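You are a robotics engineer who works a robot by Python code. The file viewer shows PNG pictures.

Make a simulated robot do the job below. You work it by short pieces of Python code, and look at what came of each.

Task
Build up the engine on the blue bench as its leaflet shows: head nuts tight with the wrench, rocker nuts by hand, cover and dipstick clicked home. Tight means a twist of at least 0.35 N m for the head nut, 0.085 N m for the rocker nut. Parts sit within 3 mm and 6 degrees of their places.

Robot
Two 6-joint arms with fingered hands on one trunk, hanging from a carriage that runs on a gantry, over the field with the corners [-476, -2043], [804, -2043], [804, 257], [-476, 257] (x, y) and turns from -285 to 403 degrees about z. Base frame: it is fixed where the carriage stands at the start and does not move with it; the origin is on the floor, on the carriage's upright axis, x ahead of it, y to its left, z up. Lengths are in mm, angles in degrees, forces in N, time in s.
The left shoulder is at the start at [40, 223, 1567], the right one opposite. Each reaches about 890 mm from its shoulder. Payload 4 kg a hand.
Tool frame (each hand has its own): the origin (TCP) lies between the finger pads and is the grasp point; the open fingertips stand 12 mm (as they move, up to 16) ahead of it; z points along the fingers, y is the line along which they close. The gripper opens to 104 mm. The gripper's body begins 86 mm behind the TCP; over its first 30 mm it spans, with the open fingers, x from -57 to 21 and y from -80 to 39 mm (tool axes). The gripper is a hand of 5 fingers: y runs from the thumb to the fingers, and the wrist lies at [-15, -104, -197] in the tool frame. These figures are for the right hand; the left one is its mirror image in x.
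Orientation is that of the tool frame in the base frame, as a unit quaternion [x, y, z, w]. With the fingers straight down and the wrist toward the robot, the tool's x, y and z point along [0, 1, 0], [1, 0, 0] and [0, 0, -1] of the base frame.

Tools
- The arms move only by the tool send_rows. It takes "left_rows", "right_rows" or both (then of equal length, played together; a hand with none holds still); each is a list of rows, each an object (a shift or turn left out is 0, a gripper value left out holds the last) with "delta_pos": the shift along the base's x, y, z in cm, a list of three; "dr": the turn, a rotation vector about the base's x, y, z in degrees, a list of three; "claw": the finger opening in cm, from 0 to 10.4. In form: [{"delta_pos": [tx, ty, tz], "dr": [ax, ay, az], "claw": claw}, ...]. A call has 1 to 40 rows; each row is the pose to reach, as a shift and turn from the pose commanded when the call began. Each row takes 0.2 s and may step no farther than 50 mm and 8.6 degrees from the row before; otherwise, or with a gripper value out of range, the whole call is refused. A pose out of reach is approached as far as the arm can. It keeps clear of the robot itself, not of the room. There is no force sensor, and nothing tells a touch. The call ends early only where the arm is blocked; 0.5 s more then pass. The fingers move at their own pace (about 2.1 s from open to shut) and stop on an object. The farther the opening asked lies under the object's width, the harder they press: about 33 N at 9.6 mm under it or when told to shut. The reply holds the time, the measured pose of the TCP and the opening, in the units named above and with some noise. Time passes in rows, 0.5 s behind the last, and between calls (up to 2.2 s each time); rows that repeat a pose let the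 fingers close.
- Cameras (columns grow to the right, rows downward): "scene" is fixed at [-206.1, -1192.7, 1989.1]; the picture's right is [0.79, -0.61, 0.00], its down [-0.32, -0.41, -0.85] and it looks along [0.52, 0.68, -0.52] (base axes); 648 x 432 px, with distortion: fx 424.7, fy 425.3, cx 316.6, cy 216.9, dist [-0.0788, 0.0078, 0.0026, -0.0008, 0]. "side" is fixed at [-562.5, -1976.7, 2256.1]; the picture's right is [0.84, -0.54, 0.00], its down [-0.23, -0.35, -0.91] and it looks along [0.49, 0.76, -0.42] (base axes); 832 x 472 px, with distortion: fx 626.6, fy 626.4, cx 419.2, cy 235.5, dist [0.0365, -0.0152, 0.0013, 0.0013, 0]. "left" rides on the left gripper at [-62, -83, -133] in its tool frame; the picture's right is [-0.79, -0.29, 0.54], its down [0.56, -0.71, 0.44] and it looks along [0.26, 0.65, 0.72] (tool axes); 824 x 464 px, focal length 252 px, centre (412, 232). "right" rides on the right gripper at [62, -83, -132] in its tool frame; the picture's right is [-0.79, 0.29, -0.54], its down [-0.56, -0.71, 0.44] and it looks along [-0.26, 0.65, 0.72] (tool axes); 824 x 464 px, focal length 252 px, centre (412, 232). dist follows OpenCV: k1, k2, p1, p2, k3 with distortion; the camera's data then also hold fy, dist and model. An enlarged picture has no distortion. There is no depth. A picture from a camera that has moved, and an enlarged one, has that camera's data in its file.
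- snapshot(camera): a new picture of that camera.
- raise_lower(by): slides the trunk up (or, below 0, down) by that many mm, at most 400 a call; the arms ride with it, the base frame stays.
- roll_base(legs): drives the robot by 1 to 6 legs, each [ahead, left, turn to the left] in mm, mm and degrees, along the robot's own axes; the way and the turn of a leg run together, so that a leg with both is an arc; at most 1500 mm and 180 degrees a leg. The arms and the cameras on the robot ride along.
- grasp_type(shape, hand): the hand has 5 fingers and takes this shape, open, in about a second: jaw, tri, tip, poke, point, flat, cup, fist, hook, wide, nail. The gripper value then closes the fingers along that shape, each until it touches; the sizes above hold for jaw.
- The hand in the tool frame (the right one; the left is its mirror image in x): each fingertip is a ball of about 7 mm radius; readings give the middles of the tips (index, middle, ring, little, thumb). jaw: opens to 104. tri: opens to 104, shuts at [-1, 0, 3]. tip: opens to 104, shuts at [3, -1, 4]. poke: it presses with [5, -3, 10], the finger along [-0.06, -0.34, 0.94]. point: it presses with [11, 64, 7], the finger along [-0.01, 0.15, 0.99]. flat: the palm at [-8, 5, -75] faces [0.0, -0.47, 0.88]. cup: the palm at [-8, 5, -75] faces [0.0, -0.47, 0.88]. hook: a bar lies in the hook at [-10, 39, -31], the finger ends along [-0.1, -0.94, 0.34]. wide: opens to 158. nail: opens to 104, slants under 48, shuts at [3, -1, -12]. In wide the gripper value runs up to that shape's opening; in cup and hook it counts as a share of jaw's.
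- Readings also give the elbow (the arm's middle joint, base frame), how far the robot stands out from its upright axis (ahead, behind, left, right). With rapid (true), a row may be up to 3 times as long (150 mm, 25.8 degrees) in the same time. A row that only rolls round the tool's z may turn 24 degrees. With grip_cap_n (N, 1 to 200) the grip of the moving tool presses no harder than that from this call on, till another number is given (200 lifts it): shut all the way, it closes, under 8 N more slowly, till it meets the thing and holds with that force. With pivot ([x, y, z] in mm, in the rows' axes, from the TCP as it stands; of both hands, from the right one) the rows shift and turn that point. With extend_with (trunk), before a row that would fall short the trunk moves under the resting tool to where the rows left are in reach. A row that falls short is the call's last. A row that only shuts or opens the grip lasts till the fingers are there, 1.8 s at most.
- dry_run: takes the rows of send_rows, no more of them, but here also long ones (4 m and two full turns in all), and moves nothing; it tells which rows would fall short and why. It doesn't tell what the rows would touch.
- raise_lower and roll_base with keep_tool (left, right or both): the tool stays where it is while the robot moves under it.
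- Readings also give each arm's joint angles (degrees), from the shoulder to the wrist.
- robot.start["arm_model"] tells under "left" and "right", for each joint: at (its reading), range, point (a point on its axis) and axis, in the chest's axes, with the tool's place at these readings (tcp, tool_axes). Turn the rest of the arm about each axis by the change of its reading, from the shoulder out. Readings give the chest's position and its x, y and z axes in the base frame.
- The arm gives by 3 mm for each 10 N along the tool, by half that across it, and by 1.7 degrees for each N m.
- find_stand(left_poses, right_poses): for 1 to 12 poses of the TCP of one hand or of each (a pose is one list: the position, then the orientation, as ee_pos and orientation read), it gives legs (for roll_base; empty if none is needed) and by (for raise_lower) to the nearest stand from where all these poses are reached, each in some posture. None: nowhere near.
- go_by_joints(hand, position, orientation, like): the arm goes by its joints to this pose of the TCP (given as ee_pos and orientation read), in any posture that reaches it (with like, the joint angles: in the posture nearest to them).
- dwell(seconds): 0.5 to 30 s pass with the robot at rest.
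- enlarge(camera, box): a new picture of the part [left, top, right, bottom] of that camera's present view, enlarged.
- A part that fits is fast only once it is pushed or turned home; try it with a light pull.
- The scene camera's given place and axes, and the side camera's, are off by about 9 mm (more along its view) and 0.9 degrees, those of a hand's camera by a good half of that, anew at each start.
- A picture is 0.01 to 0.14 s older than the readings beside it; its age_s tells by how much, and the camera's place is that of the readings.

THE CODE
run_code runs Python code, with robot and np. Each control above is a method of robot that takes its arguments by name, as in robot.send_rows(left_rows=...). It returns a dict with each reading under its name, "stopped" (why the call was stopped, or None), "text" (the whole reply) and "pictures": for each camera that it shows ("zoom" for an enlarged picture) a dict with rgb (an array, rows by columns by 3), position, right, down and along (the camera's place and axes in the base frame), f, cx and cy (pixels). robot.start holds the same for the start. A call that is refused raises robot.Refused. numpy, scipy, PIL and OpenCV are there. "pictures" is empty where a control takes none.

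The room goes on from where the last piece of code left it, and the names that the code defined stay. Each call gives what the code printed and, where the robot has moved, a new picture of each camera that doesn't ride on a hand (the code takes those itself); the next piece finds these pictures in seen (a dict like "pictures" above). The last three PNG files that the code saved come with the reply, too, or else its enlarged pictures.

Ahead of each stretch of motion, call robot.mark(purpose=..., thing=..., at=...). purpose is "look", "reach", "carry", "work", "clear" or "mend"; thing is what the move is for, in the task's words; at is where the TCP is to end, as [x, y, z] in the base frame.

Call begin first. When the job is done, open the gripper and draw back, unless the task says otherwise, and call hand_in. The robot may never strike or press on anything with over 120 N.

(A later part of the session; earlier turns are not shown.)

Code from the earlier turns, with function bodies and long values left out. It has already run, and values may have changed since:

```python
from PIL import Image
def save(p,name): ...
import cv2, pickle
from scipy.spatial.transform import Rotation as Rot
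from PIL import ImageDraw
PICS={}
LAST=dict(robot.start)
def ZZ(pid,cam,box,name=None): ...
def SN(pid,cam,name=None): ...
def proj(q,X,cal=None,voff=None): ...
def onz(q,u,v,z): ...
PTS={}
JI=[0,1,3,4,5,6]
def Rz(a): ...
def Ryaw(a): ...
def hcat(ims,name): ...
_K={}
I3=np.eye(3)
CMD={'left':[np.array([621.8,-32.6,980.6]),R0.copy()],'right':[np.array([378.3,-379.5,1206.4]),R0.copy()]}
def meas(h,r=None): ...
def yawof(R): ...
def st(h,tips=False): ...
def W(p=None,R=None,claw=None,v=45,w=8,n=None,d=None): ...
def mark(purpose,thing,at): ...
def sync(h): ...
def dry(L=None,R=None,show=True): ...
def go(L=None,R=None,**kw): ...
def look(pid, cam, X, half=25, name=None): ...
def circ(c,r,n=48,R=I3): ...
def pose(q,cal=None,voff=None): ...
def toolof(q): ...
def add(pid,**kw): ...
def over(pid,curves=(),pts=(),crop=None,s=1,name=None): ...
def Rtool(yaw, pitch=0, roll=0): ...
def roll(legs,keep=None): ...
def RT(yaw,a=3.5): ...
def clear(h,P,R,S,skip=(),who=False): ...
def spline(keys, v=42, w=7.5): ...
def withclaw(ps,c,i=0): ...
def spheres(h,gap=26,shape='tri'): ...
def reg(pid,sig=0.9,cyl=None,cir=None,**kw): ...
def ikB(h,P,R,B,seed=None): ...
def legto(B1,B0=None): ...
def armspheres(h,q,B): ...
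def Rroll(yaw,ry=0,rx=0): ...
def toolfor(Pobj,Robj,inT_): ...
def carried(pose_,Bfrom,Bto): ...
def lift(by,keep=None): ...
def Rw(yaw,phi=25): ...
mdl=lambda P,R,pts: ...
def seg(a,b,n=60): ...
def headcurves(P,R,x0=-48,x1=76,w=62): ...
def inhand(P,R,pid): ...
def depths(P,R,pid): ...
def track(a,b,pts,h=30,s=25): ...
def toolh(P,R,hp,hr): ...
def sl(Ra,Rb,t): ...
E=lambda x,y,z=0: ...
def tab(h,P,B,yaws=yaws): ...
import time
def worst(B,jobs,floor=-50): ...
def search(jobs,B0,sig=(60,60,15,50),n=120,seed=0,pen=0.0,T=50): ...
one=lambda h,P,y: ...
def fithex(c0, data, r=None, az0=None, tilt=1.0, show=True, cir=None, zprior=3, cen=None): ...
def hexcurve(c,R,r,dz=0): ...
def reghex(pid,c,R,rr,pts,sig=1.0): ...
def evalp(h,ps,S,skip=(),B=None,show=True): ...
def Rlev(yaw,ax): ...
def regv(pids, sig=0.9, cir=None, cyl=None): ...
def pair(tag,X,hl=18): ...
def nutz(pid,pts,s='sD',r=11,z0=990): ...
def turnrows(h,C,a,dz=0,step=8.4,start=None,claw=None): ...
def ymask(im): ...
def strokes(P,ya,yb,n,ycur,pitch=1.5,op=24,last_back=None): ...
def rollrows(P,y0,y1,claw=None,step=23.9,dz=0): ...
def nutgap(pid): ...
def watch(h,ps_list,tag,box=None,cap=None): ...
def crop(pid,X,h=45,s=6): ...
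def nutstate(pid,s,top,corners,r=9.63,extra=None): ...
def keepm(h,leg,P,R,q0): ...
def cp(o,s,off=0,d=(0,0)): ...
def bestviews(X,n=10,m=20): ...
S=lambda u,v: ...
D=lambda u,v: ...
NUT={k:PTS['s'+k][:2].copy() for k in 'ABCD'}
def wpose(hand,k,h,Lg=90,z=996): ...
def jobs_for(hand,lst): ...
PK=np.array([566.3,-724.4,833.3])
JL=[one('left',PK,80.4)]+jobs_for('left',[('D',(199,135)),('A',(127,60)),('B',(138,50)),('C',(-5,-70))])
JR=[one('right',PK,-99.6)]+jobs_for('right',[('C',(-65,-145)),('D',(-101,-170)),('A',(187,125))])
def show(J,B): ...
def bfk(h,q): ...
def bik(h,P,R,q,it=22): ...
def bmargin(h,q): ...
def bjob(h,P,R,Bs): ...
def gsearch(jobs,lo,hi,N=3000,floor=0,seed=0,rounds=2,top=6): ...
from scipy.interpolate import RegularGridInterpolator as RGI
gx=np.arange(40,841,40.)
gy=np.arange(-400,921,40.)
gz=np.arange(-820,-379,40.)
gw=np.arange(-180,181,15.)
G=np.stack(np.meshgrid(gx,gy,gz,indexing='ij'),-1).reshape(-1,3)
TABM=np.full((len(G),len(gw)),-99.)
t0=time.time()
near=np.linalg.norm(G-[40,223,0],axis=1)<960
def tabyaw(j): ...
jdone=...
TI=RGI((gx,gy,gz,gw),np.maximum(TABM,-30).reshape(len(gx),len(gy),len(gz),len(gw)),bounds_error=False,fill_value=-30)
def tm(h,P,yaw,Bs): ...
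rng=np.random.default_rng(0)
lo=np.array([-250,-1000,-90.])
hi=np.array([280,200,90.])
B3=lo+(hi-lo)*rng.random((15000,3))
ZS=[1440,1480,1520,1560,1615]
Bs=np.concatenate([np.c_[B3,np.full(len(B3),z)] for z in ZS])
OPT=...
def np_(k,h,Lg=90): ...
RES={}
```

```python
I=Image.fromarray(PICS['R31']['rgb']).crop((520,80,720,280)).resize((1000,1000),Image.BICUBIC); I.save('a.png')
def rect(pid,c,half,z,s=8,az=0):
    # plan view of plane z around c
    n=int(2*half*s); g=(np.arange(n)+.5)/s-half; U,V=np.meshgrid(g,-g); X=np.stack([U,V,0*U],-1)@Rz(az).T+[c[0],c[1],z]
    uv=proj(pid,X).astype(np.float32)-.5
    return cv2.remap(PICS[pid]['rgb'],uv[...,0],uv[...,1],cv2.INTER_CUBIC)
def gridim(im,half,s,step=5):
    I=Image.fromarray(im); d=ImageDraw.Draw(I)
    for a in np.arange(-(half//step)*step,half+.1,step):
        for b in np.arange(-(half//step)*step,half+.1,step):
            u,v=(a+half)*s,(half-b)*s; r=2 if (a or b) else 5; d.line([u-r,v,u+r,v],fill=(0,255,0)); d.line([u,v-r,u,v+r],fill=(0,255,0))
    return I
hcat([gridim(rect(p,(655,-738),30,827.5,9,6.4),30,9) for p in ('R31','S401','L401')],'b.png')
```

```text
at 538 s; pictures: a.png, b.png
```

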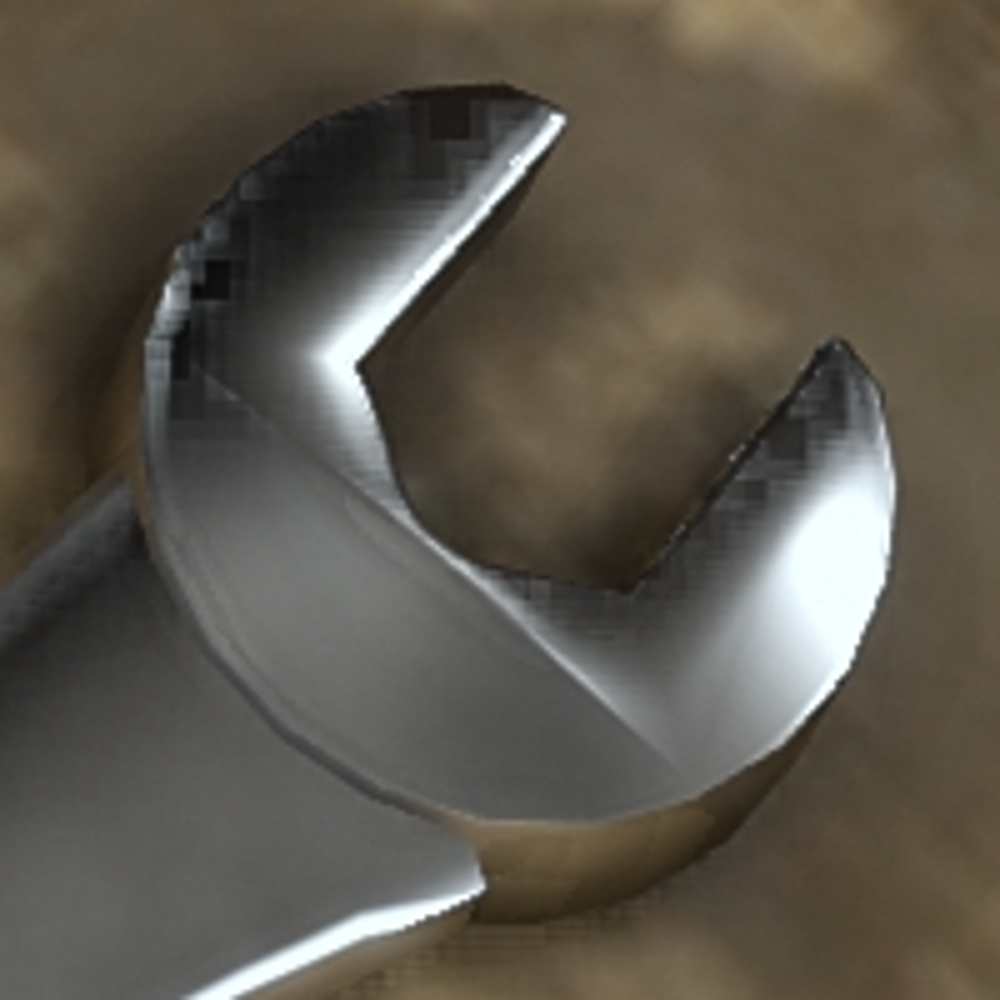

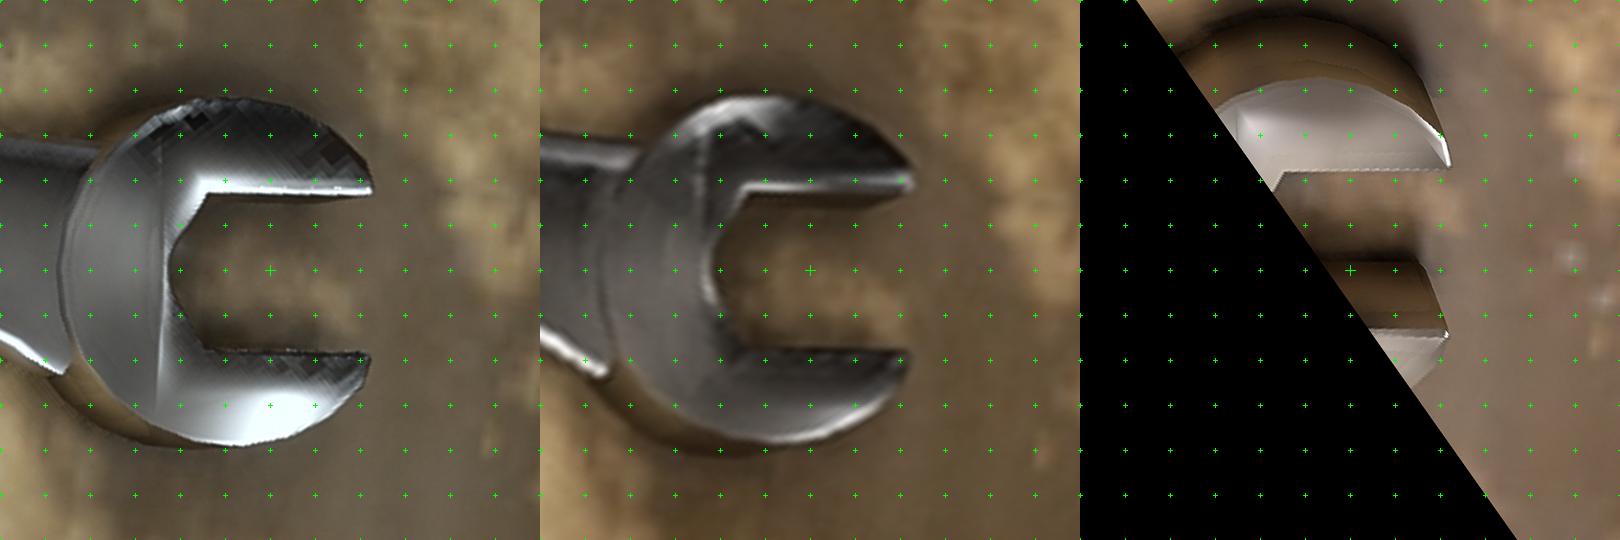

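```python
PK=np.array([566.3,-724.3,833.3])
def JRf(opts): return [one('right',PK,-99.5),one('right',PK+[0,0,80],-99.5)]+[one('right',np_(k,h,88),h+90) for k,hs in opts for h in hs]
for opts in ([('A',(68,22)),('B',(79,50,20)),('C',(-5,-75)),('D',(-40,-110))],
             [('A',(68,22)),('B',(79,50,20)),('C',(-64,-135)),('D',(-40,-110))],
             [('A',(68,22)),('B',(79,50,20)),('C',(-5,-75)),('D',(-100,-160))]):
    print(opts); gsearch(JRf(opts),[-30,-600,35,1480],[220,-300,80,1615],N=2500,floor=-3,rounds=3,top=4)
```

```text
[('A', (68, 22)), ('B', (79, 50, 20)), ('C', (-5, -75)), ('D', (-40, -110))]
feasible 296
feasible 55
[  74. -450.   52. 1596.] 10.7
[  55. -479.   56. 1565.] 10.7
[  88. -428.   49. 1603.] 10.5
[  63. -438.   52. 1590.] 10.4
[('A', (68, 22)), ('B', (79, 50, 20)), ('C', (-64, -135)), ('D', (-40, -110))]
feasible 299
feasible 53
[  69. -448.   51. 1588.] 10.8
[  70. -438.   51. 1597.] 10.8
[  64. -467.   54. 1581.] 10.8
[  55. -479.   56. 1565.] 10.7
[('A', (68, 22)), ('B', (79, 50, 20)), ('C', (-5, -75)), ('D', (-100, -160))]
feasible 156
feasible 110
[  18. -408.   55. 1567.] 8.8
[  15. -409.   56. 1569.] 8.5
[  25. -427.   56. 1576.] 8.4
[  25. -413.   59. 1575.] 8.4
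at 538 s; pictures: none, as the robot has not moved
```

```python
BW=[58,-475,55.5,1559]
J=JRf([('A',(68,45,22)),('B',(79,50,20)),('C',(-5,-40,-64,-100,-135)),('D',(-40,-75,-110))])
for h,o in J: print(o[0][0].round(0),round(yawof(o[0][1])),ikB(h,*o[0],BW))
def campose(h,P,R):
    sg=1 if h=='right' else -1
    c=np.array([62.*sg,-83,-132.5]); M=np.array([[-.79,.29*sg,-.54*sg],[-.56*sg,-.71,.44],[-.26*sg,.65,.72]]).T
    return P+R@c,R@M
def pix(h,P,R,X):
    c,M=campose(h,P,R); Y=(np.array(X,float)-c)@M; return 412+252*Y[...,0]/Y[...,2],232+252*Y[...,1]/Y[...,2],Y[...,2]
p,R=meas('left'); print(pix('left',p,R,(501,-446,992)), proj('L400',(501,-446,992)))
def viewer(h,B,targets,lo,hi,N=4000,el=(8,20),seed=0,top=6,yaw=(-60,60),pitch=(0,45),roll=(-20,20),S=None):
    rng=np.random.default_rng(seed); out=[]; S=spheres(h) if S is None else S; T=np.array(targets,float)
    for i in range(N):
        P=np.array(lo)+(np.array(hi)-lo)*rng.random(3); a=[rng.uniform(*yaw),rng.uniform(*pitch),rng.uniform(*roll)]; R=Rtool(*a)
        u,v,z=pix(h,P,R,T); u=u if h=='left' else 824-u
        if z.min()<50 or u.min()<490 or u.max()>770 or v.min()<50 or v.max()>410: continue
        c,_=campose(h,P,R); d=T[0]-c; e=np.degrees(np.arctan2(-d[2],np.hypot(*d[:2])))
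        if not el[0]<e<el[1] or clear(h,P,R,S)<45: continue
        out.append((P,a,R,e,np.linalg.norm(d),np.degrees(np.arctan2(d[1],d[0]))))
    res=[]
    for P,a,R,e,d,az in out[:250]:
        m,q=ikB(h,P,R,B)
        if m>12: res.append((d-3*m,P.round(0),np.round(a),round(e),round(d),round(az),m,q))
    res.sort(key=lambda x:x[0]); print(len(out),len(res))
    for r in res[:top]: print(*r[1:])
    return res
_=viewer('left',BW,[(537,-398,990),(501,-446,990),(573,-350,990),(566,-724,825)],(150,-350,960),(420,0,1120),N=15000)
```

```text
[ 566. -724.  833.] -100 (np.float64(18.2), array([-13.,  23.,   0.,  53.,   5., -77., 150.]))
[ 566. -724.  913.] -100 (np.float64(12.9), array([-26.,  31.,   0.,  81.,  14., -92., 155.]))
[ 534. -269.  996.] 158 (np.float64(9.6), array([  19.,   14.,    0.,   72.,   53., -101., -103.]))
[ 563. -288.  996.] 135 (np.float64(24.6), array([ 10.,  22.,   0.,  80.,  61., -86., -84.]))
[ 583. -318.  996.] 112 (np.float64(29.5), array([ -1.,  28.,   0.,  90.,  63., -68., -64.]))
[ 590. -264.  996.] 169 (np.float64(8.3), array([  36.,   14.,    0.,   43.,   45., -103., -123.]))
[ 630. -283.  996.] 140 (np.float64(20.9), array([ 26.,  23.,   0.,  56.,  61., -90., -99.]))
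[ 656. -320.  996.] 110 (np.float64(27.3), array([ 10.,  31.,   0.,  74.,  69., -69., -71.]))
[ 661. -454.  996.] 85 (np.float64(15.1), array([-21.,  49.,   0.,  92.,  79., -37., -47.]))
[ 640. -503.  996.] 50 (np.float64(12.1), array([-37.,  43.,   0.,  99.,  16., -22.,  31.]))
[ 612. -525.  996.] 26 (np.float64(21.7), array([-40.,  35.,   0., 102., -14., -35.,  69.]))
[ 558. -533.  996.] -10 (np.float64(26.5), array([-35.,  16.,   0., 107., -29., -63.,  88.]))
[ 511. -509.  996.] -45 (np.float64(13.8), array([-24.,   1.,   0., 103., -39., -89., 105.]))
[ 569. -502.  996.] 50 (np.float64(14.0), array([-43.,  36.,   0., 107.,   2., -24.,  38.]))
[ 524. -531.  996.] 15 (np.float64(16.9), array([-45.,  19.,   0., 110., -29., -44.,  75.]))
[ 471. -528.  996.] -20 (np.float64(11.5), array([-39.,  -1.,   0., 110., -44., -67.,  91.]))
(np.float64(661.2041027379222), np.float64(318.35416092838636), array(96.02)) [694.49 329.51]
326 110
[ 357.  -76. 1043.] [-29.  43.  -3.] 11 495 -45 12.6 [ 25.  -4.   0.  54.  78. -82. -98.]
[ 328.  -83. 1023.] [-21.  44.  -4.] 9 498 -41 13.3 [ 17.  -2.   0.  63.  80. -78. -96.]
[ 345.  -59. 1036.] [-22.  41.  -3.] 11 502 -44 12.9 [ 21.  -3.   0.  62.  76. -77. -93.]
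[ 354.  -55. 1030.] [-24.  39.  -5.] 11 503 -46 13.3 [ 26.  -4.   0.  52.  75. -79. -95.]
[ 402.  -20. 1060.] [-21.  36.  -6.] 15 501 -53 12.4 [ 37.  -6.   0.  41.  70. -74. -92.]
[ 370.  -40. 1048.] [-39.  42.  15.] 10 506 -48 14.1 [  29.   -3.    0.   50.   79.  -79. -111.]
at 538 s; pictures: none, as the robot has not moved
```

```python
sync('left'); sync('right')
p,R=CMD['left']; SL=spheres('left',23)
ps=spline([(p,R),(p+[0,2,28],R),(p+[-8,25,80],R)],v=36)
evalp('left',ps,SL,skip=('sB',))
mark('clear','head nut',ps[-1][0]); go(ps); st('left')
leg=legto(BW); print(leg)
mark('reach','wrench',PK); roll([leg]); print(LAST['text'])
```

```text
[ 573. -350. 1022.] 0 m 20 step 6 (np.float64(18.7), 'pd1') [  8.   6.   0.  81. -23. -65.  54.]
[ 570. -341. 1050.] 0 m 21 step 7 (np.float64(26.6), 'rs1') [  7.   7.   0.  88. -21. -70.  52.]
[ 565. -327. 1074.] 0 m 23 step 7 (np.float64(45.0), 'rs1') [  4.   9.   0.  95. -19. -75.  50.]
min margin 20.4 max step 7 min clear 18.7
left t 539.3 pos [ 564.3 -326.3 1074.9] yaw -0.2 err [-0.3  0.4  1.2] [-0.08 -0.08 -0.08] gap 22.3 q [5, 9, 0, 95, -19, -75, 50]
left t 539.3 pos [ 564.3 -326.3 1074.9] yaw -0.2 err [-0.3  0.4  1.2] [-0.08 -0.08 -0.08] gap 22.3 q [5, 9, 0, 95, -19, -75, 50]
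[112.3331536149638, -284.7665153512157, 103.56431821656585]
left t 544.2 pos [   2.8  156.6 1073.7] yaw 103.1 err [1.06 0.13 0.6 ] [-0.01  0.11 -0.18] gap 22.3 q [5, 9, 0, 95, -19, -75, 50]
right t 544.2 pos [ 689.  -479.5 1081. ] yaw 34.5 err [-0.03 -0.56  0.6 ] [-0.   -0.01  0.01] gap 25.1 q [-38, 60, 0, 108, 13, -39, 63]
chest [  55.1 -468.2 1558.2] 55.29
t: 544.2
left_ee_pos: [2.8, 156.6, 1073.7]
left_orientation: [-0.114, 0.993, -0.002, 0.0]
left_finger_gap: 22.3
left_shape: tri
left_fingertips: [[-7.3, 18.2, 4.1], [10.3, 19.0, 4.1], [25.8, -7.6, -56.5], [42.1, -8.6, -61.7], [0.3, -19.8, 3.3]]
left_joint angles: [4.7, 8.9, 0.0, 94.7, -18.7, -74.9, 50.1]
left_elbow: [-115.4, -229.5, 1222.7]
right_ee_pos: [689.0, -479.5, 1081.0]
right_orientation: [0.466, 0.885, -0.002, 0.001]
right_finger_gap: 25.1
right_shape: tri
right_fingertips: [[6.8, 19.3, 3.2], [-10.5, 19.1, 3.1], [-26.2, -6.8, -56.2], [-42.7, -10.0, -62.3], [0.2, -19.7, 3.5]]
right_joint angles: [-37.8, 59.8, 0.0, 108.4, 13.1, -38.8, 63.1]
right_elbow: [459.5, -798.0, 1405.9]
trunk travel left (down, up): [-732.0, 68.0]
robot x, y, heading: [52.7, -469.1, 55.4]
stands out: [528.0, 113.0, 458.0, 596.0]
chest position: [55.1, -468.2, 1558.2]
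chest axes: [[0.5694, 0.8221, -0.0001], [-0.8221, 0.5694, 0.0], [0.0, 0.0001, 1.0]]
cut short: leg 1
at 544 s; pictures: scene, side
```

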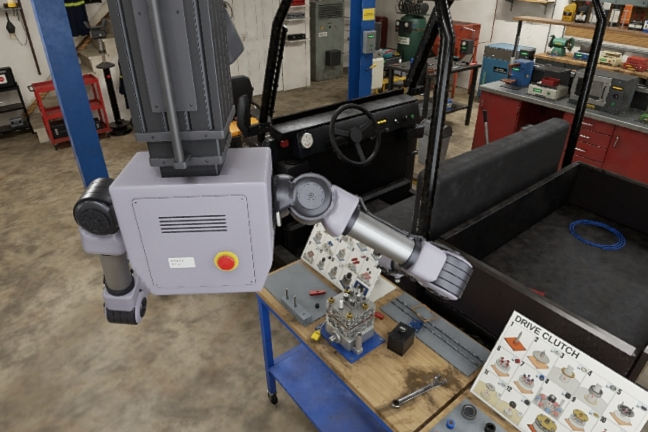

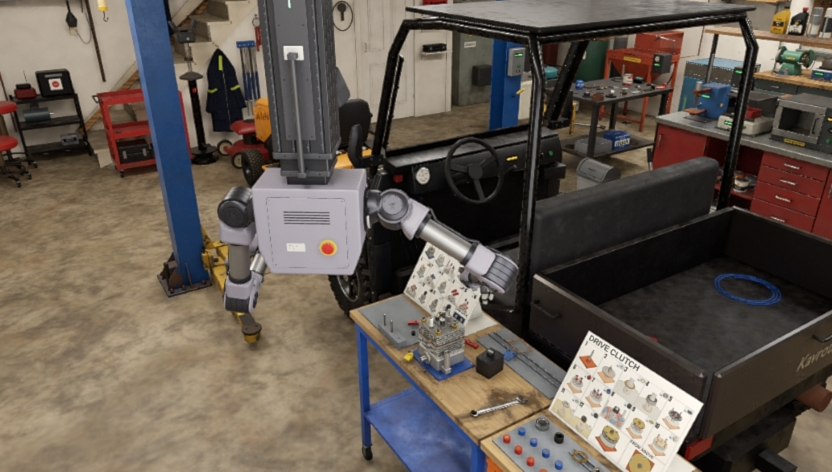

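```python
sync('left'); sync('right')
SR=spheres('right',30)
p,R=CMD['right']; RP=RT(-99.5)
pr=spline([(p,R),(np.array([625,-620,1010.]),RT(-35)),(np.array([572,-716,905.]),RT(-92)),(PK+[0,0,24],RP)],v=42,w=8)
evalp('right',pr,SR)
p,R=CMD['left']; VL=(np.array([345,-59,1040.]),Rtool(-22,41,-3))
pl=spline([(p,R),(np.array([190,60,1060.]),Rtool(40,20,0)),VL],v=42,w=8)
evalp('left',pl,SL)
print(len(pl),len(pr)); dry(pl,withclaw(pr,30,3))
```

```text
[ 682. -497. 1076.] 26 m 8 step 12 (np.float64(105.3), 'engine') [-41.  59.   0. 109.   6. -42.  75.]
[ 674. -514. 1070.] 18 m 10 step 8 (np.float64(103.6), 'engine') [-42.  57.   0. 110.   1. -47.  83.]
[ 667. -531. 1063.] 11 m 12 step 6 (np.float64(103.9), 'engine') [-43.  54.   0. 110.  -2. -52.  89.]
[ 660. -547. 1055.] 3 m 14 step 5 (np.float64(106.2), 'engine') [-42.  50.   0. 111.  -5. -57.  94.]
[ 652. -563. 1046.] -5 m 17 step 5 (np.float64(110.3), 'engine') [-42.  47.   0. 110.  -7. -62.  98.]
[ 645. -579. 1037.] -13 m 19 step 4 (np.float64(116.2), 'engine') [-41.  43.   0. 109.  -8. -67. 102.]
[ 638. -595. 1027.] -21 m 21 step 4 (np.float64(107.3), 'cover') [-40.  40.   0. 108. -10. -71. 106.]
[ 630. -610. 1017.] -29 m 23 step 4 (np.float64(98.2), 'cover') [-39.  37.   0. 106. -10. -75. 111.]
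[ 623. -624. 1007.] -37 m 25 step 5 (np.float64(90.9), 'cover') [-37.  35.   0. 104. -10. -78. 115.]
[ 615. -640.  996.] -45 m 25 step 5 (np.float64(86.5), 'cover') [-36.  34.   0. 102.  -9. -81. 120.]
[ 607. -655.  985.] -53 m 26 step 5 (np.float64(85.0), 'cover') [-35.  33.   0. 100.  -7. -84. 125.]
[ 599. -670.  973.] -61 m 24 step 5 (np.float64(86.3), 'cover') [-34.  32.   0.  97.  -4. -87. 131.]
[ 591. -684.  959.] -69 m 23 step 5 (np.float64(89.8), 'cover') [-33.  31.   0.  94.  -1. -88. 136.]
[ 584. -697.  943.] -77 m 22 step 5 (np.float64(94.0), 'cover') [-31.  31.   0.  90.   2. -89. 141.]
[ 577. -708.  924.] -85 m 22 step 5 (np.float64(85.9), 'bench') [-28.  30.   0.  85.   5. -89. 146.]
[ 571. -718.  899.] -93 m 19 step 8 (np.float64(60.7), 'bench') [-25.  28.   0.  77.   8. -88. 149.]
[ 566. -724.  857.] -100 m 17 step 15 (np.float64(19.5), 'bench') [-17.  25.   0.  62.   8. -82. 151.]
min margin 8.5 max step 15 min clear 19.5
[  27.  146. 1072.] 96 m 20 step 6 (np.float64(441.0), 'bench') [  3.   6.   0.  97. -19. -70.  44.]
[  50.  136. 1071.] 88 m 17 step 6 (np.float64(418.9), 'bench') [  1.   4.   0.  99. -19. -64.  38.]
[  73.  125. 1069.] 81 m 14 step 7 (np.float64(396.7), 'bench') [ -1.   1.   0. 100. -17. -59.  30.]
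[  96.  113. 1068.] 74 m 12 step 8 (np.float64(375.7), 'bench') [ -2.  -1.   0. 101. -14. -54.  22.]
[ 118.  102. 1066.] 66 m 10 step 9 (np.float64(356.1), 'bench') [ -3.  -3.   0. 102. -10. -50.  13.]
[ 139.   90. 1065.] 59 m 9 step 10 (np.float64(338.1), 'bench') [ -4.  -4.   0. 102.  -4. -47.   3.]
[ 160.   78. 1063.] 51 m 8 step 11 (np.float64(321.5), 'bench') [ -4.  -5.   0. 103.   2. -45.  -8.]
[ 181.   66. 1061.] 44 m 7 step 11 (np.float64(306.2), 'bench') [ -4.  -6.   0. 103.  10. -44. -19.]
[ 201.   53. 1059.] 36 m 7 step 10 (np.float64(292.2), 'bench') [ -4.  -6.   0. 103.  20. -45. -29.]
[ 220.   40. 1057.] 30 m 9 step 11 (np.float64(279.6), 'bench') [ -3.  -4.   0. 102.  30. -47. -38.]
[ 239.   27. 1055.] 23 m 10 step 10 (np.float64(268.1), 'bench') [ -2.  -3.   0. 100.  40. -50. -46.]
[ 258.   13. 1053.] 16 m 11 step 9 (np.float64(257.8), 'bench') [  0.  -2.   0.  97.  49. -53. -55.]
[ 277.   -0. 1050.] 9 m 12 step 8 (np.float64(248.0), 'bench') [  3.  -2.   0.  93.  57. -57. -62.]
[ 294.  -15. 1048.] 1 m 12 step 7 (np.float64(231.0), 'P1') [  6.  -2.   0.  88.  64. -62. -70.]
[ 312.  -29. 1045.] -6 m 13 step 7 (np.float64(213.6), 'P1') [ 10.  -2.   0.  81.  69. -67. -77.]
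[ 329.  -44. 1043.] -14 m 13 step 8 (np.float64(197.7), 'P1') [ 14.  -3.   0.  74.  73. -72. -84.]
[ 345.  -59. 1040.] -22 m 12 step 10 (np.float64(183.3), 'P1') [ 20.  -4.   0.  64.  76. -77. -92.]
min margin 6.9 max step 11 min clear 183.3
17 17
dry(17): every row is in reach
at 544 s; pictures: scene, side
```

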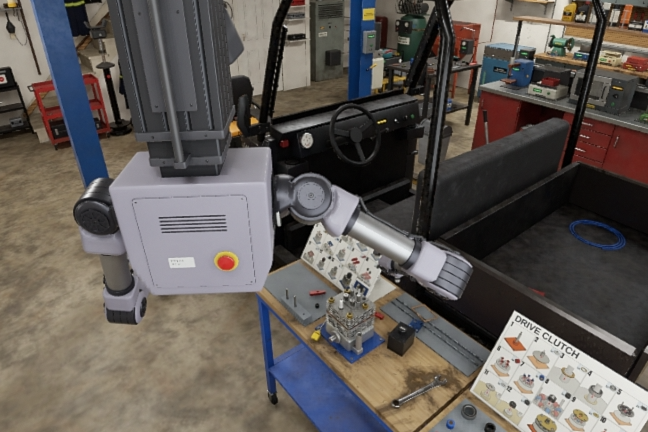

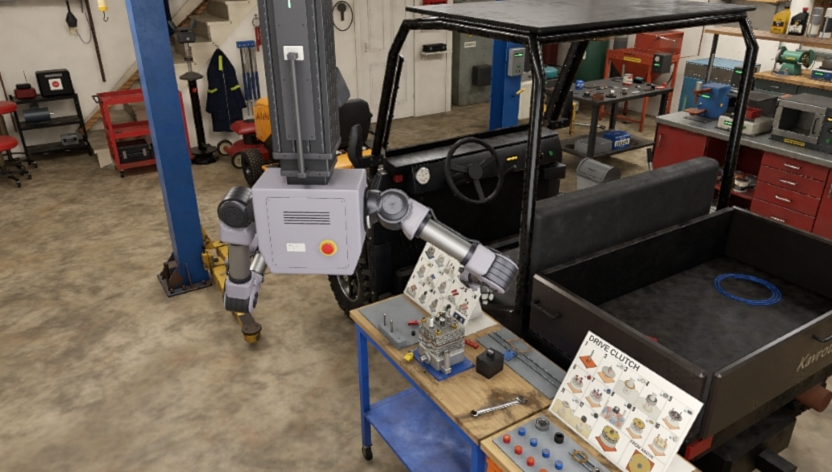

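```python
mark('reach','wrench',PK); go(pl,withclaw(pr,30,3)); st('left'); st('right',True)
SN('R402','right','a.png')
look('S402','scene',(566,-724,835),half=45,name='b.png')
look('L402','left',(566,-724,835),half=45,name='c.png')
```

```text
left t 548.0 pos [ 344.2  -58.8 1041.7] yaw -21.9 err [-0.8  0.2  1.7] [-0.19  0.06 -0.05] gap 22.3 q [20, -4, 0, 64, 76, -77, -91]
right t 548.0 pos [ 564.1 -725.6  858.2] yaw -99.9 err [-2.2 -1.3  0.9] [ 0.18  0.14 -0.38] gap 29.7 q [-18, 26, 0, 62, 8, -82, 151]
left t 548.0 pos [ 344.2  -58.8 1041.7] yaw -21.9 err [-0.8  0.2  1.7] [-0.19  0.06 -0.05] gap 22.3 q [20, -4, 0, 64, 76, -77, -91]
right t 548.0 pos [ 564.1 -725.6  858.2] yaw -99.9 err [-2.2 -1.3  0.9] [ 0.18  0.14 -0.38] gap 29.7 q [-18, 26, 0, 62, 8, -82, 151]
   tips [[6.7, 22.6, 4.1], [-10.2, 22.0, 4.4], [-26.2, -6.8, -56.2], [-42.7, -10.0, -62.3], [0.2, -22.7, 2.9]]
at 548 s; pictures: scene, side, a.png, b.png, c.png
```

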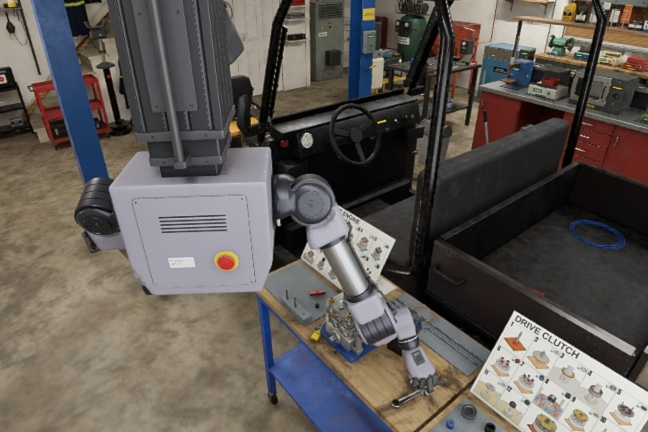

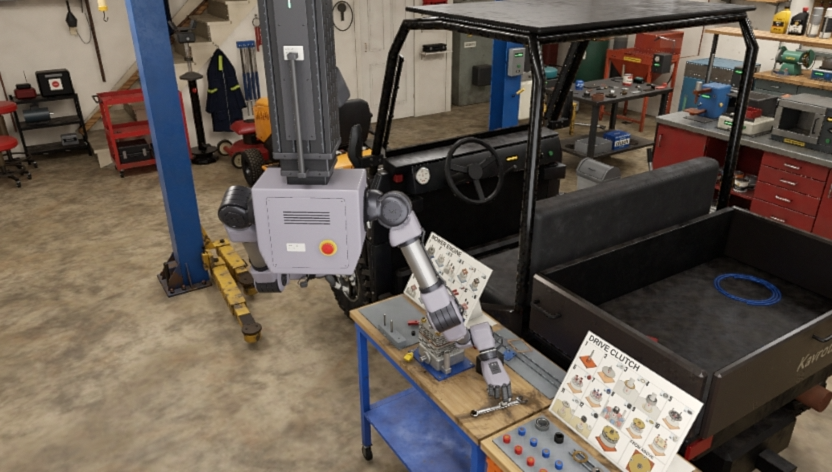

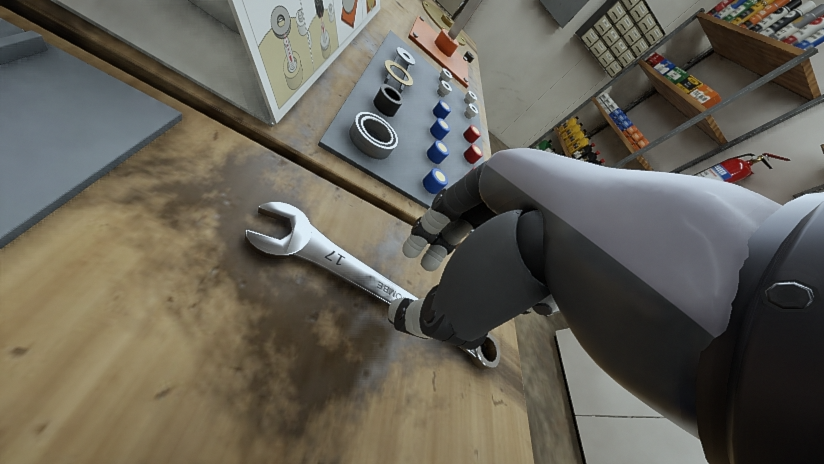

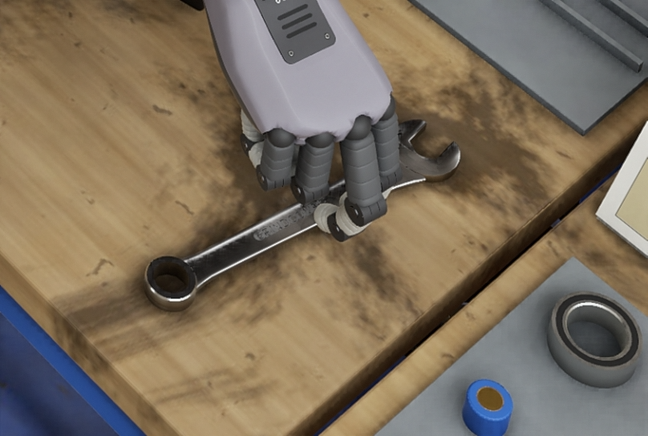

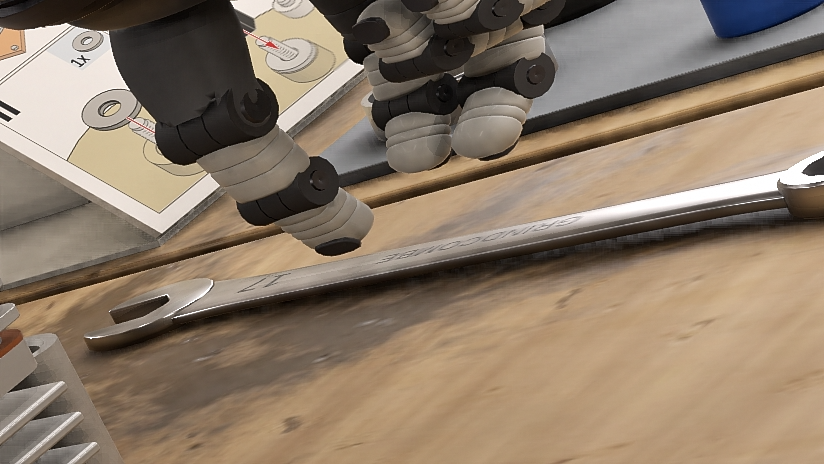

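```python
def Tm(R,p):
    M=np.eye(4); M[:3,:3]=R; M[:3,3]=p; return M
app=lambda M,X:np.asarray(X,float)@M[:3,:3].T+M[:3,3]
WM={'tipL':(12.8,8.85,4),'tipR':(12.8,-8.85,4),'inL':(-5.5,8.85,4),'inR':(-5.5,-8.85,4),'ring':(-179.1,47.3,6.2)}
def wcurves():
    a=np.radians(np.linspace(37,323,70)); c=np.c_[-2.5+19.1*np.cos(a),19.1*np.sin(a),0*a+4]
    j=np.array([(12.8,8.85,4),(-5.5,8.85,4),(-9.3,2.3,4),(-9.8,0,4),(-9.3,-2.3,4),(-5.5,-8.85,4),(12.8,-8.85,4)])
    jj=np.concatenate([np.linspace(a,b,12) for a,b in zip(j[:-1],j[1:])])
    u=np.array([np.cos(np.radians(165)),np.sin(np.radians(165)),0]); n=np.array([-u[1],u[0],0])
    sh=[np.array([-2.5,0,0])+np.linspace(40,150,60)[:,None]*u+s*8.6*n for s in(1,-1)]
    return [c,jj,c-[0,0,8],circ(np.array(WM['ring']),9.7,40),circ(np.array(WM['ring']),14.5,50)]+sh
ax_=Rz(-9.5)@[0,1,0]
W0=Tm(Rot.from_rotvec(ax_*np.radians(.68)).as_matrix()@Rz(5.5),[653.5,-738.3,823.5])
print({k:app(W0,v).round(1) for k,v in WM.items()})
ZZ('R403','right',[235,180,385,290]); ZZ('R404','right',[360,215,530,385])
over('R403',[app(W0,c) for c in wcurves()],name='a.png'); over('R404',[app(W0,c) for c in wcurves()],name='b.png'); over('L402',[app(W0,c) for c in wcurves()],name='c.png')
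```

```text
{'tipL': array([ 665.4, -728.3,  827.4]), 'tipR': array([ 667.1, -745.9,  827.3]), 'inL': array([ 647.2, -730. ,  827.6]), 'inR': array([ 648.9, -747.6,  827.5]), 'ring': array([ 470.8, -708.4,  831.9])}
at 548 s; pictures: a.png, b.png, c.png
```

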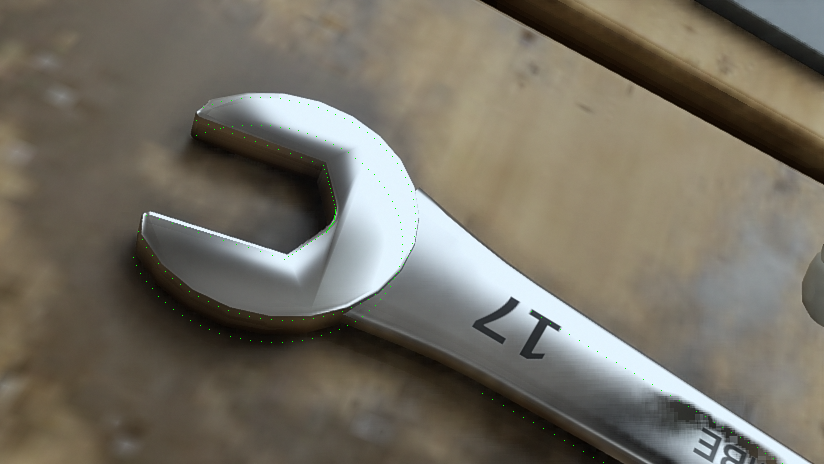

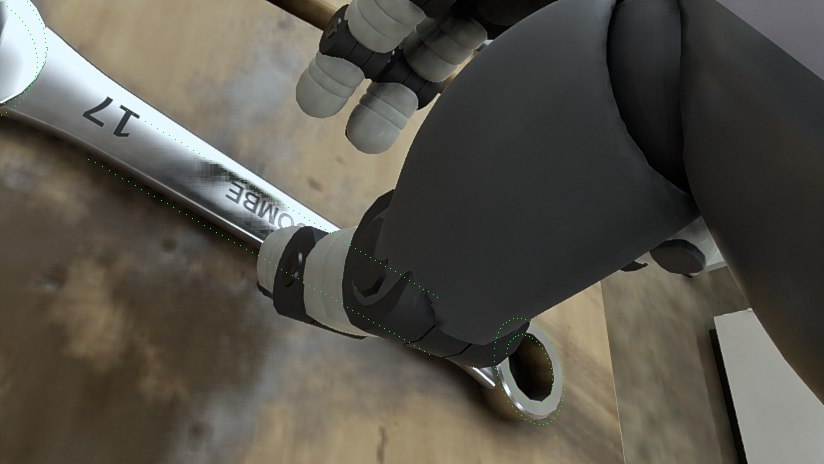

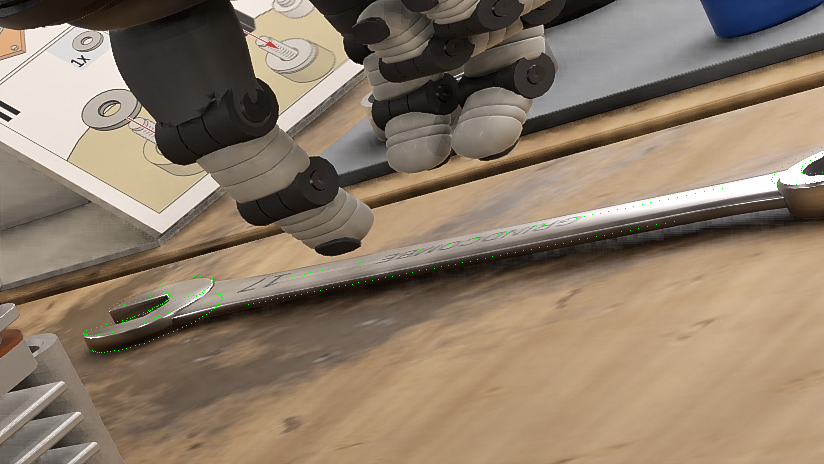

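```python
add('R403',**{'w'+k:v for k,v in dict(tipR=(196,113),inR=(327,164),inL=(287,254),tipL=(147,212)).items()})
for k in ('tipL','tipR','inL','inR'): PTS['w'+k]=app(W0,WM[k])
reg('R403'); pt,Rt=toolof('R403'); print(pt,yawof(Rt))
nrm=Rz(-9.5)@[0,1,0]; cen=np.array([566.3,-724.3,824.5])-0.6*nrm
RP=RT(-99.3); tgt=cen-RP@[-1.1,0.5,8.5]; tgt[2]=833.3; print(tgt)
CMD['right'][0]=pt.copy()
go(None,[W(p=tgt,R=RP,v=12)]); st('right',True)
look('L405','left',(566,-724,828),half=25,name='a.png'); ZZ('R405','right',[320,225,470,335],'b.png'); ZZ('R406','right',[235,150,385,260])
over('R406',[app(W0,c) for c in wcurves()],name='c.png')
```

```text
R403 off [ 0.05  0.05 -1.12] [ 0.01 -0.   -0.  ] res [ 1.4  2.1 -1.2 -2.  -0.5  1.   0.3 -0.9]
[ 565.22 -726.33  856.4 ] -99.62345213542898
[ 567.45 -724.06  833.3 ]
right t 548.9 pos [ 567.2 -721.5  834.3] yaw -99.5 err [-0.25  2.56  1.  ] [ 0.16 -0.07 -0.23] gap 29.7 q [-12, 23, 0, 52, 6, -77, 149]
right t 548.9 pos [ 567.2 -721.5  834.3] yaw -99.5 err [-0.25  2.56  1.  ] [ 0.16 -0.07 -0.23] gap 29.7 q [-12, 23, 0, 52, 6, -77, 149]
   tips [[6.7, 22.6, 4.1], [-10.2, 22.0, 4.4], [-26.2, -6.8, -56.2], [-42.7, -10.0, -62.3], [0.2, -22.7, 2.9]]
at 549 s; pictures: scene, side, a.png, b.png, c.png
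```

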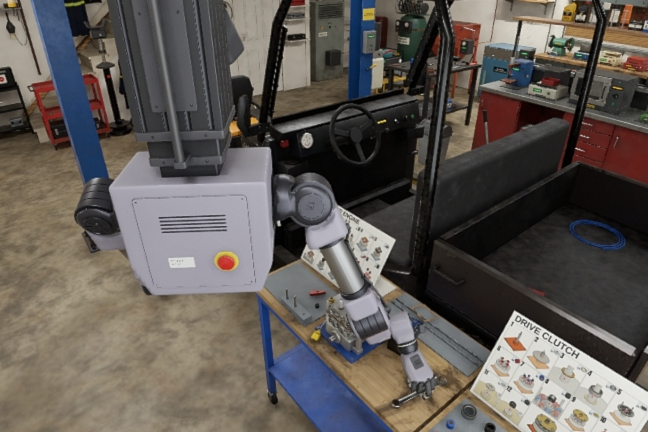

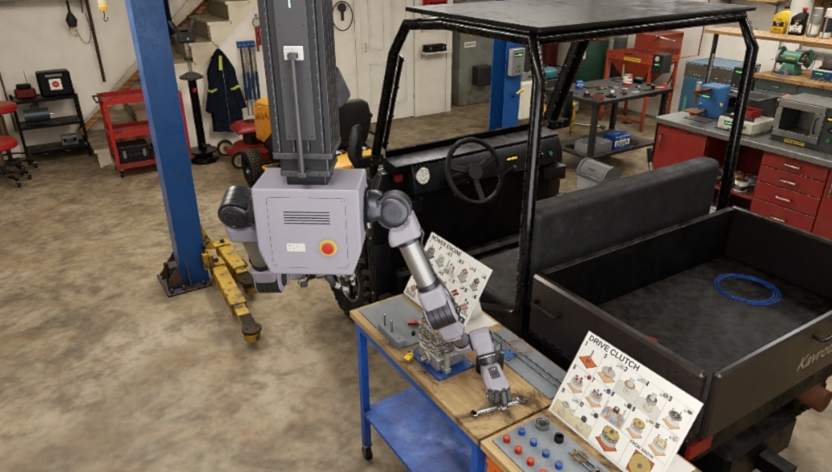

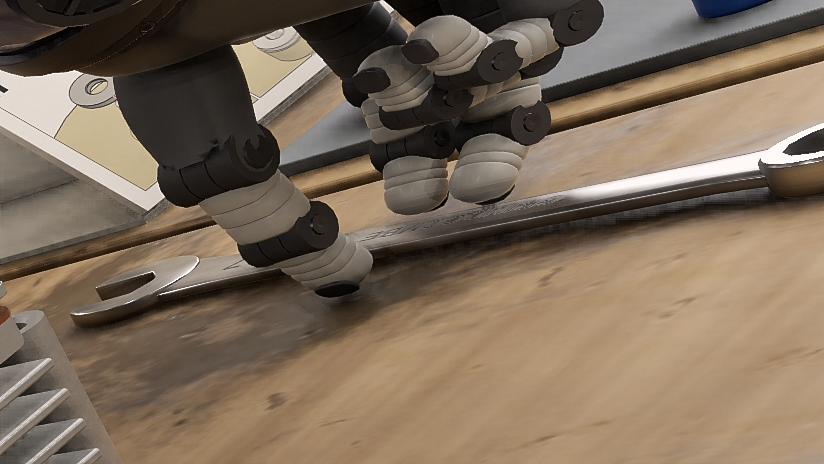

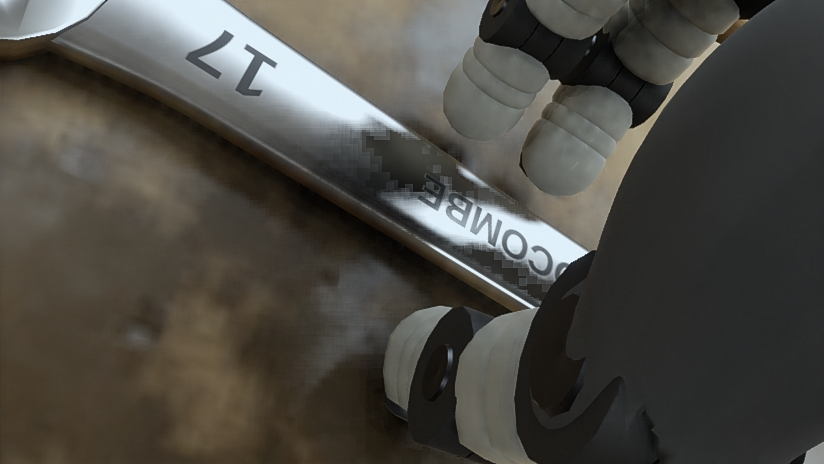

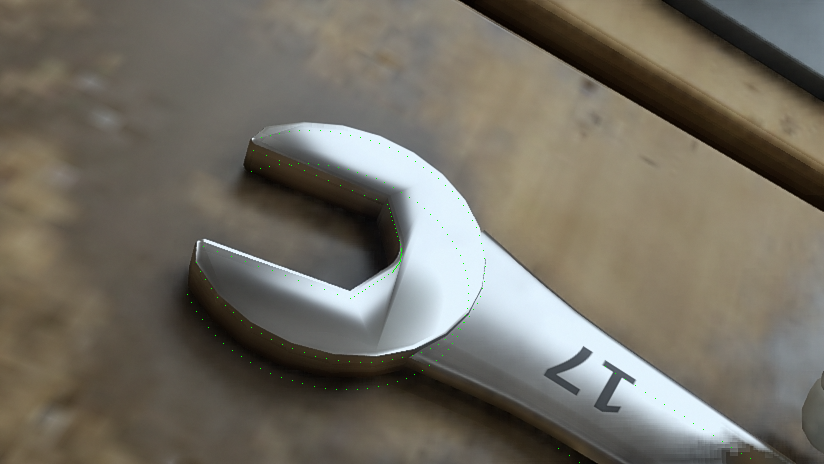

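```python
add('R406',**{'w'+k:v for k,v in dict(tipR=(250,140),inR=(388,202),inL=(350,290),tipL=(202,239)).items()})
reg('R406'); pt,Rt=toolof('R406'); print(pt,yawof(Rt))
add('L405',wtipL=(71,313),wtipR=(97,286)); reg('L405')
tips=np.array(LAST['right_fingertips'])
Tw=[pt+Rt@t for t in tips[[0,1,4]]]; print(np.round(Tw,1), 'shaft centre in tool',Rt.T@(cen-pt))
def sph(pid,X,r):
    p,_=pose(PICS[pid]); d=(X-p)/np.linalg.norm(X-p); a=np.cross(d,[0,0,1]);a/=np.linalg.norm(a); b=np.cross(d,a); t=np.linspace(0,2*np.pi,60)[:,None]; return X+r*(np.cos(t)*a+np.sin(t)*b)
over('L405',[sph('L405',X,7) for X in Tw]+[(app(W0,c),(255,0,0)) for c in wcurves()],pts=[[X[0],X[1],820] for X in Tw],crop=(250,130,590,330),s=3,name='a.png')
over('R405',[sph('R405',X,7) for X in Tw]+[(app(W0,c),(255,0,0)) for c in wcurves()],pts=[[X[0],X[1],820] for X in Tw],name='b.png')
```

```text
R406 off [-0.39  0.16 -1.2 ] [ 0.01  0.01 -0.01] res [ 2.   2.  -0.6 -4.3 -0.5  1.1  0.  -0.7]
[ 567.34 -722.23  834.05] -99.61520110815988
L405 off [-0.46 -0.31 -0.06] [-0.    0.02 -0.07] res [ 1.8 -2.8 -0.9  1.8]
[[ 570.1 -745.8  831.3]
 [ 553.6 -742.4  830.9]
 [ 571.3 -700.1  829.8]] shaft centre in tool [-0.67  2.26  9.7 ]
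at 549 s; pictures: a.png, b.png
```

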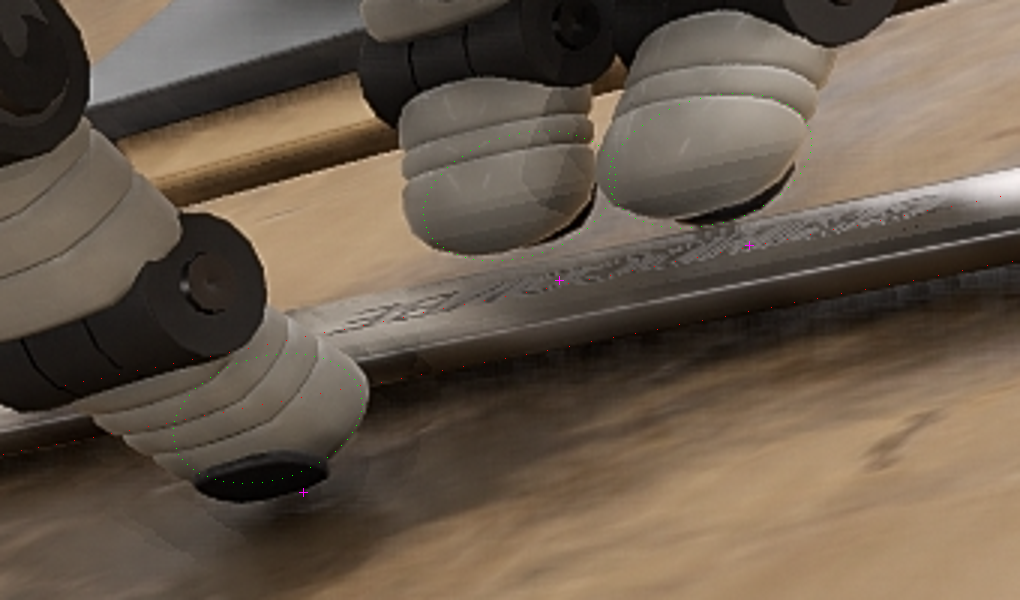

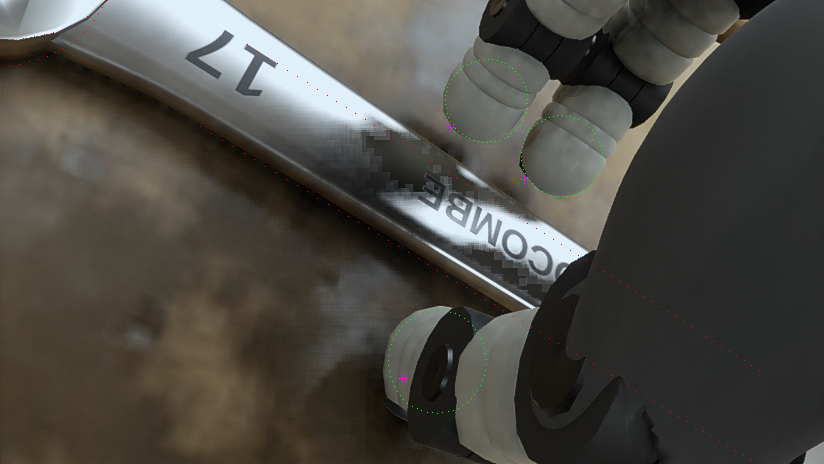

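```python
add('R31',wtipL=(632,103),winL=(591,152),winR=(645,198),wtipR=(687,147)); reg('R31')
c17=onz('R406',590,380,827); print(c17)
def dm(pid,z,c=c17,half=9):
    g=cv2.cvtColor(rect(pid,c,half,z,8,-9.5),cv2.COLOR_RGB2GRAY).astype(np.float32); return g/(cv2.GaussianBlur(g,(0,0),12)+5)
for z in np.arange(824,830.1,.5):
    a,b=dm('R31',z)[32:-32],dm('R406',z)[32:-32]; print(z,round(np.corrcoef(a.ravel(),b.ravel())[0,1],2),end=' | ')
hcat([gridim(rect(p,c17,14,826.5,18,-9.5),14,18,2) for p in ('R31','R406','L402')],'a.png')
look('L406','left',(520,-716,825),half=10,name='b.png')
```

```text
R31 off [-0.62  1.   -0.36] [0.02 0.04 0.03] res [ 0.5  0.3 -0.8 -0.2  0.6  0.1 -1.1 -0.3]
[ 612.34 -733.8   827.  ]
824.0 -0.01 | 824.5 0.0 | 825.0 0.04 | 825.5 0.0 | 826.0 0.05 | 826.5 0.1 | 827.0 0.32 | 827.5 0.49 | 828.0 0.21 | 828.5 -0.05 | 829.0 -0.08 | 829.5 0.02 | 830.0 0.0 |
at 549 s; pictures: a.png, b.png
```

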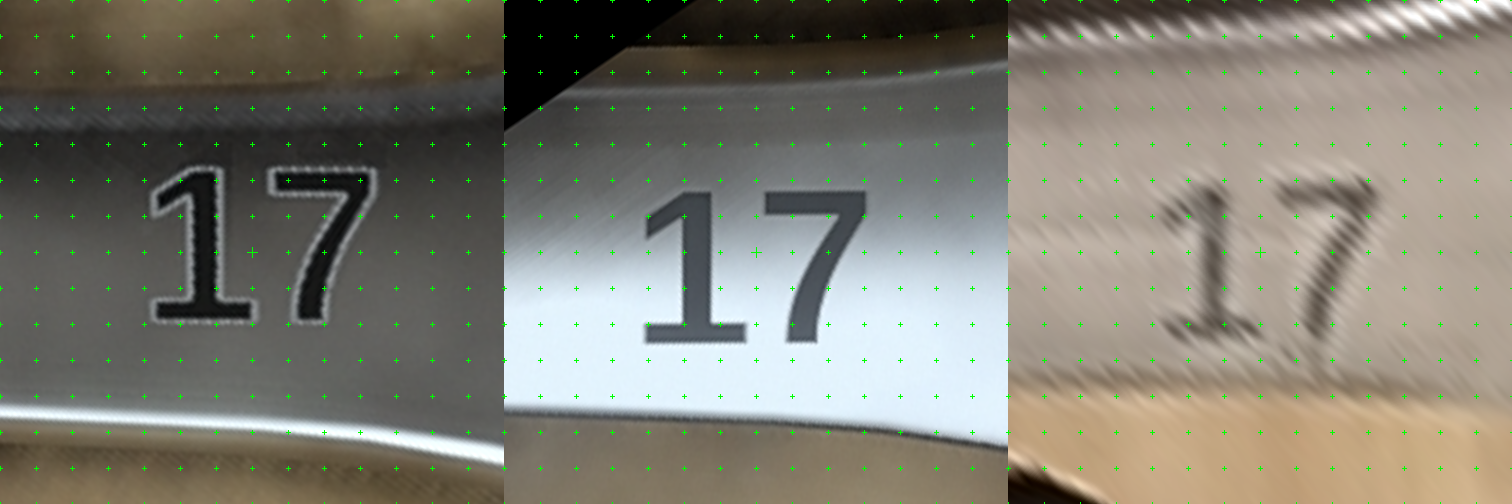

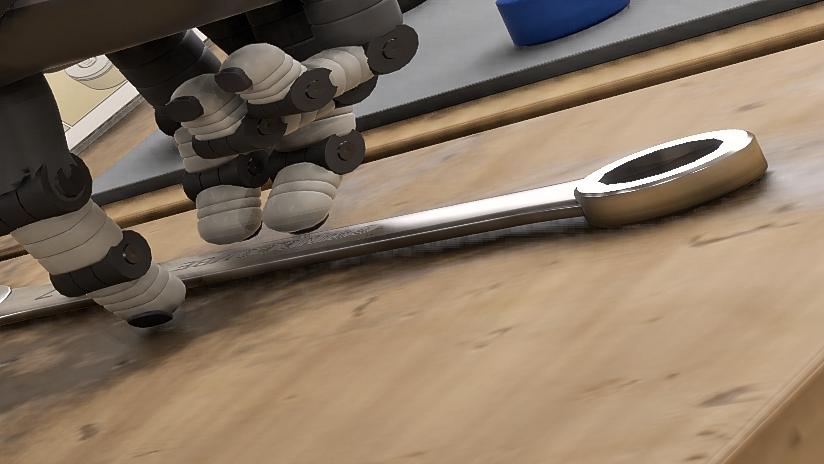

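```python
CMD['right'][0]=pt.copy()
tgt2=cen-RP@[-0.9,0.5,7]; tgt2[2]=830.3; print(tgt2)
go(None,[W(p=tgt2,R=RT(-99.3,2.5),v=12)]); st('right',True)
look('L407','left',(566,-724,828),half=25); ZZ('R407','right',[320,225,470,335],'b.png'); ZZ('R408','right',[235,150,385,260])
print(track(PICS['R406']['rgb'],PICS['R408']['rgb'],[(250,140),(388,202),(350,290),(202,239)],h=20,s=40))
print(track(PICS['L405']['rgb'],PICS['L407']['rgb'],[(335,280),(415,195),(480,190),(100,300),(780,170)],h=15,s=20))
save(PICS['L407'],'a.png')
```

```text
[ 567.24 -724.12  830.3 ]
right t 549.6 pos [ 569.6 -722.6  832.6] yaw -99.6 err [2.36 1.52 2.3 ] [ 0.22  0.23 -0.35] gap 30.4 q [-12, 24, 0, 52, 6, -76, 149]
right t 549.6 pos [ 569.6 -722.6  832.6] yaw -99.6 err [2.36 1.52 2.3 ] [ 0.22  0.23 -0.35] gap 30.4 q [-12, 24, 0, 52, 6, -76, 149]
   tips [[6.7, 22.6, 4.1], [-10.2, 22.0, 4.4], [-26.2, -6.8, -56.2], [-42.7, -10.0, -62.3], [-2.2, -22.6, 3.1]]
[(11, 2, 0.97), (12, 3, 1.0), (11, 5, 0.99), (10, 5, 0.96)]
[(1, 3, 0.99), (-3, 7, 0.96), (-4, 7, 0.87), (-2, 3, 0.93), (-3, 3, 0.97)]
at 550 s; pictures: scene, side, b.png, a.png
```

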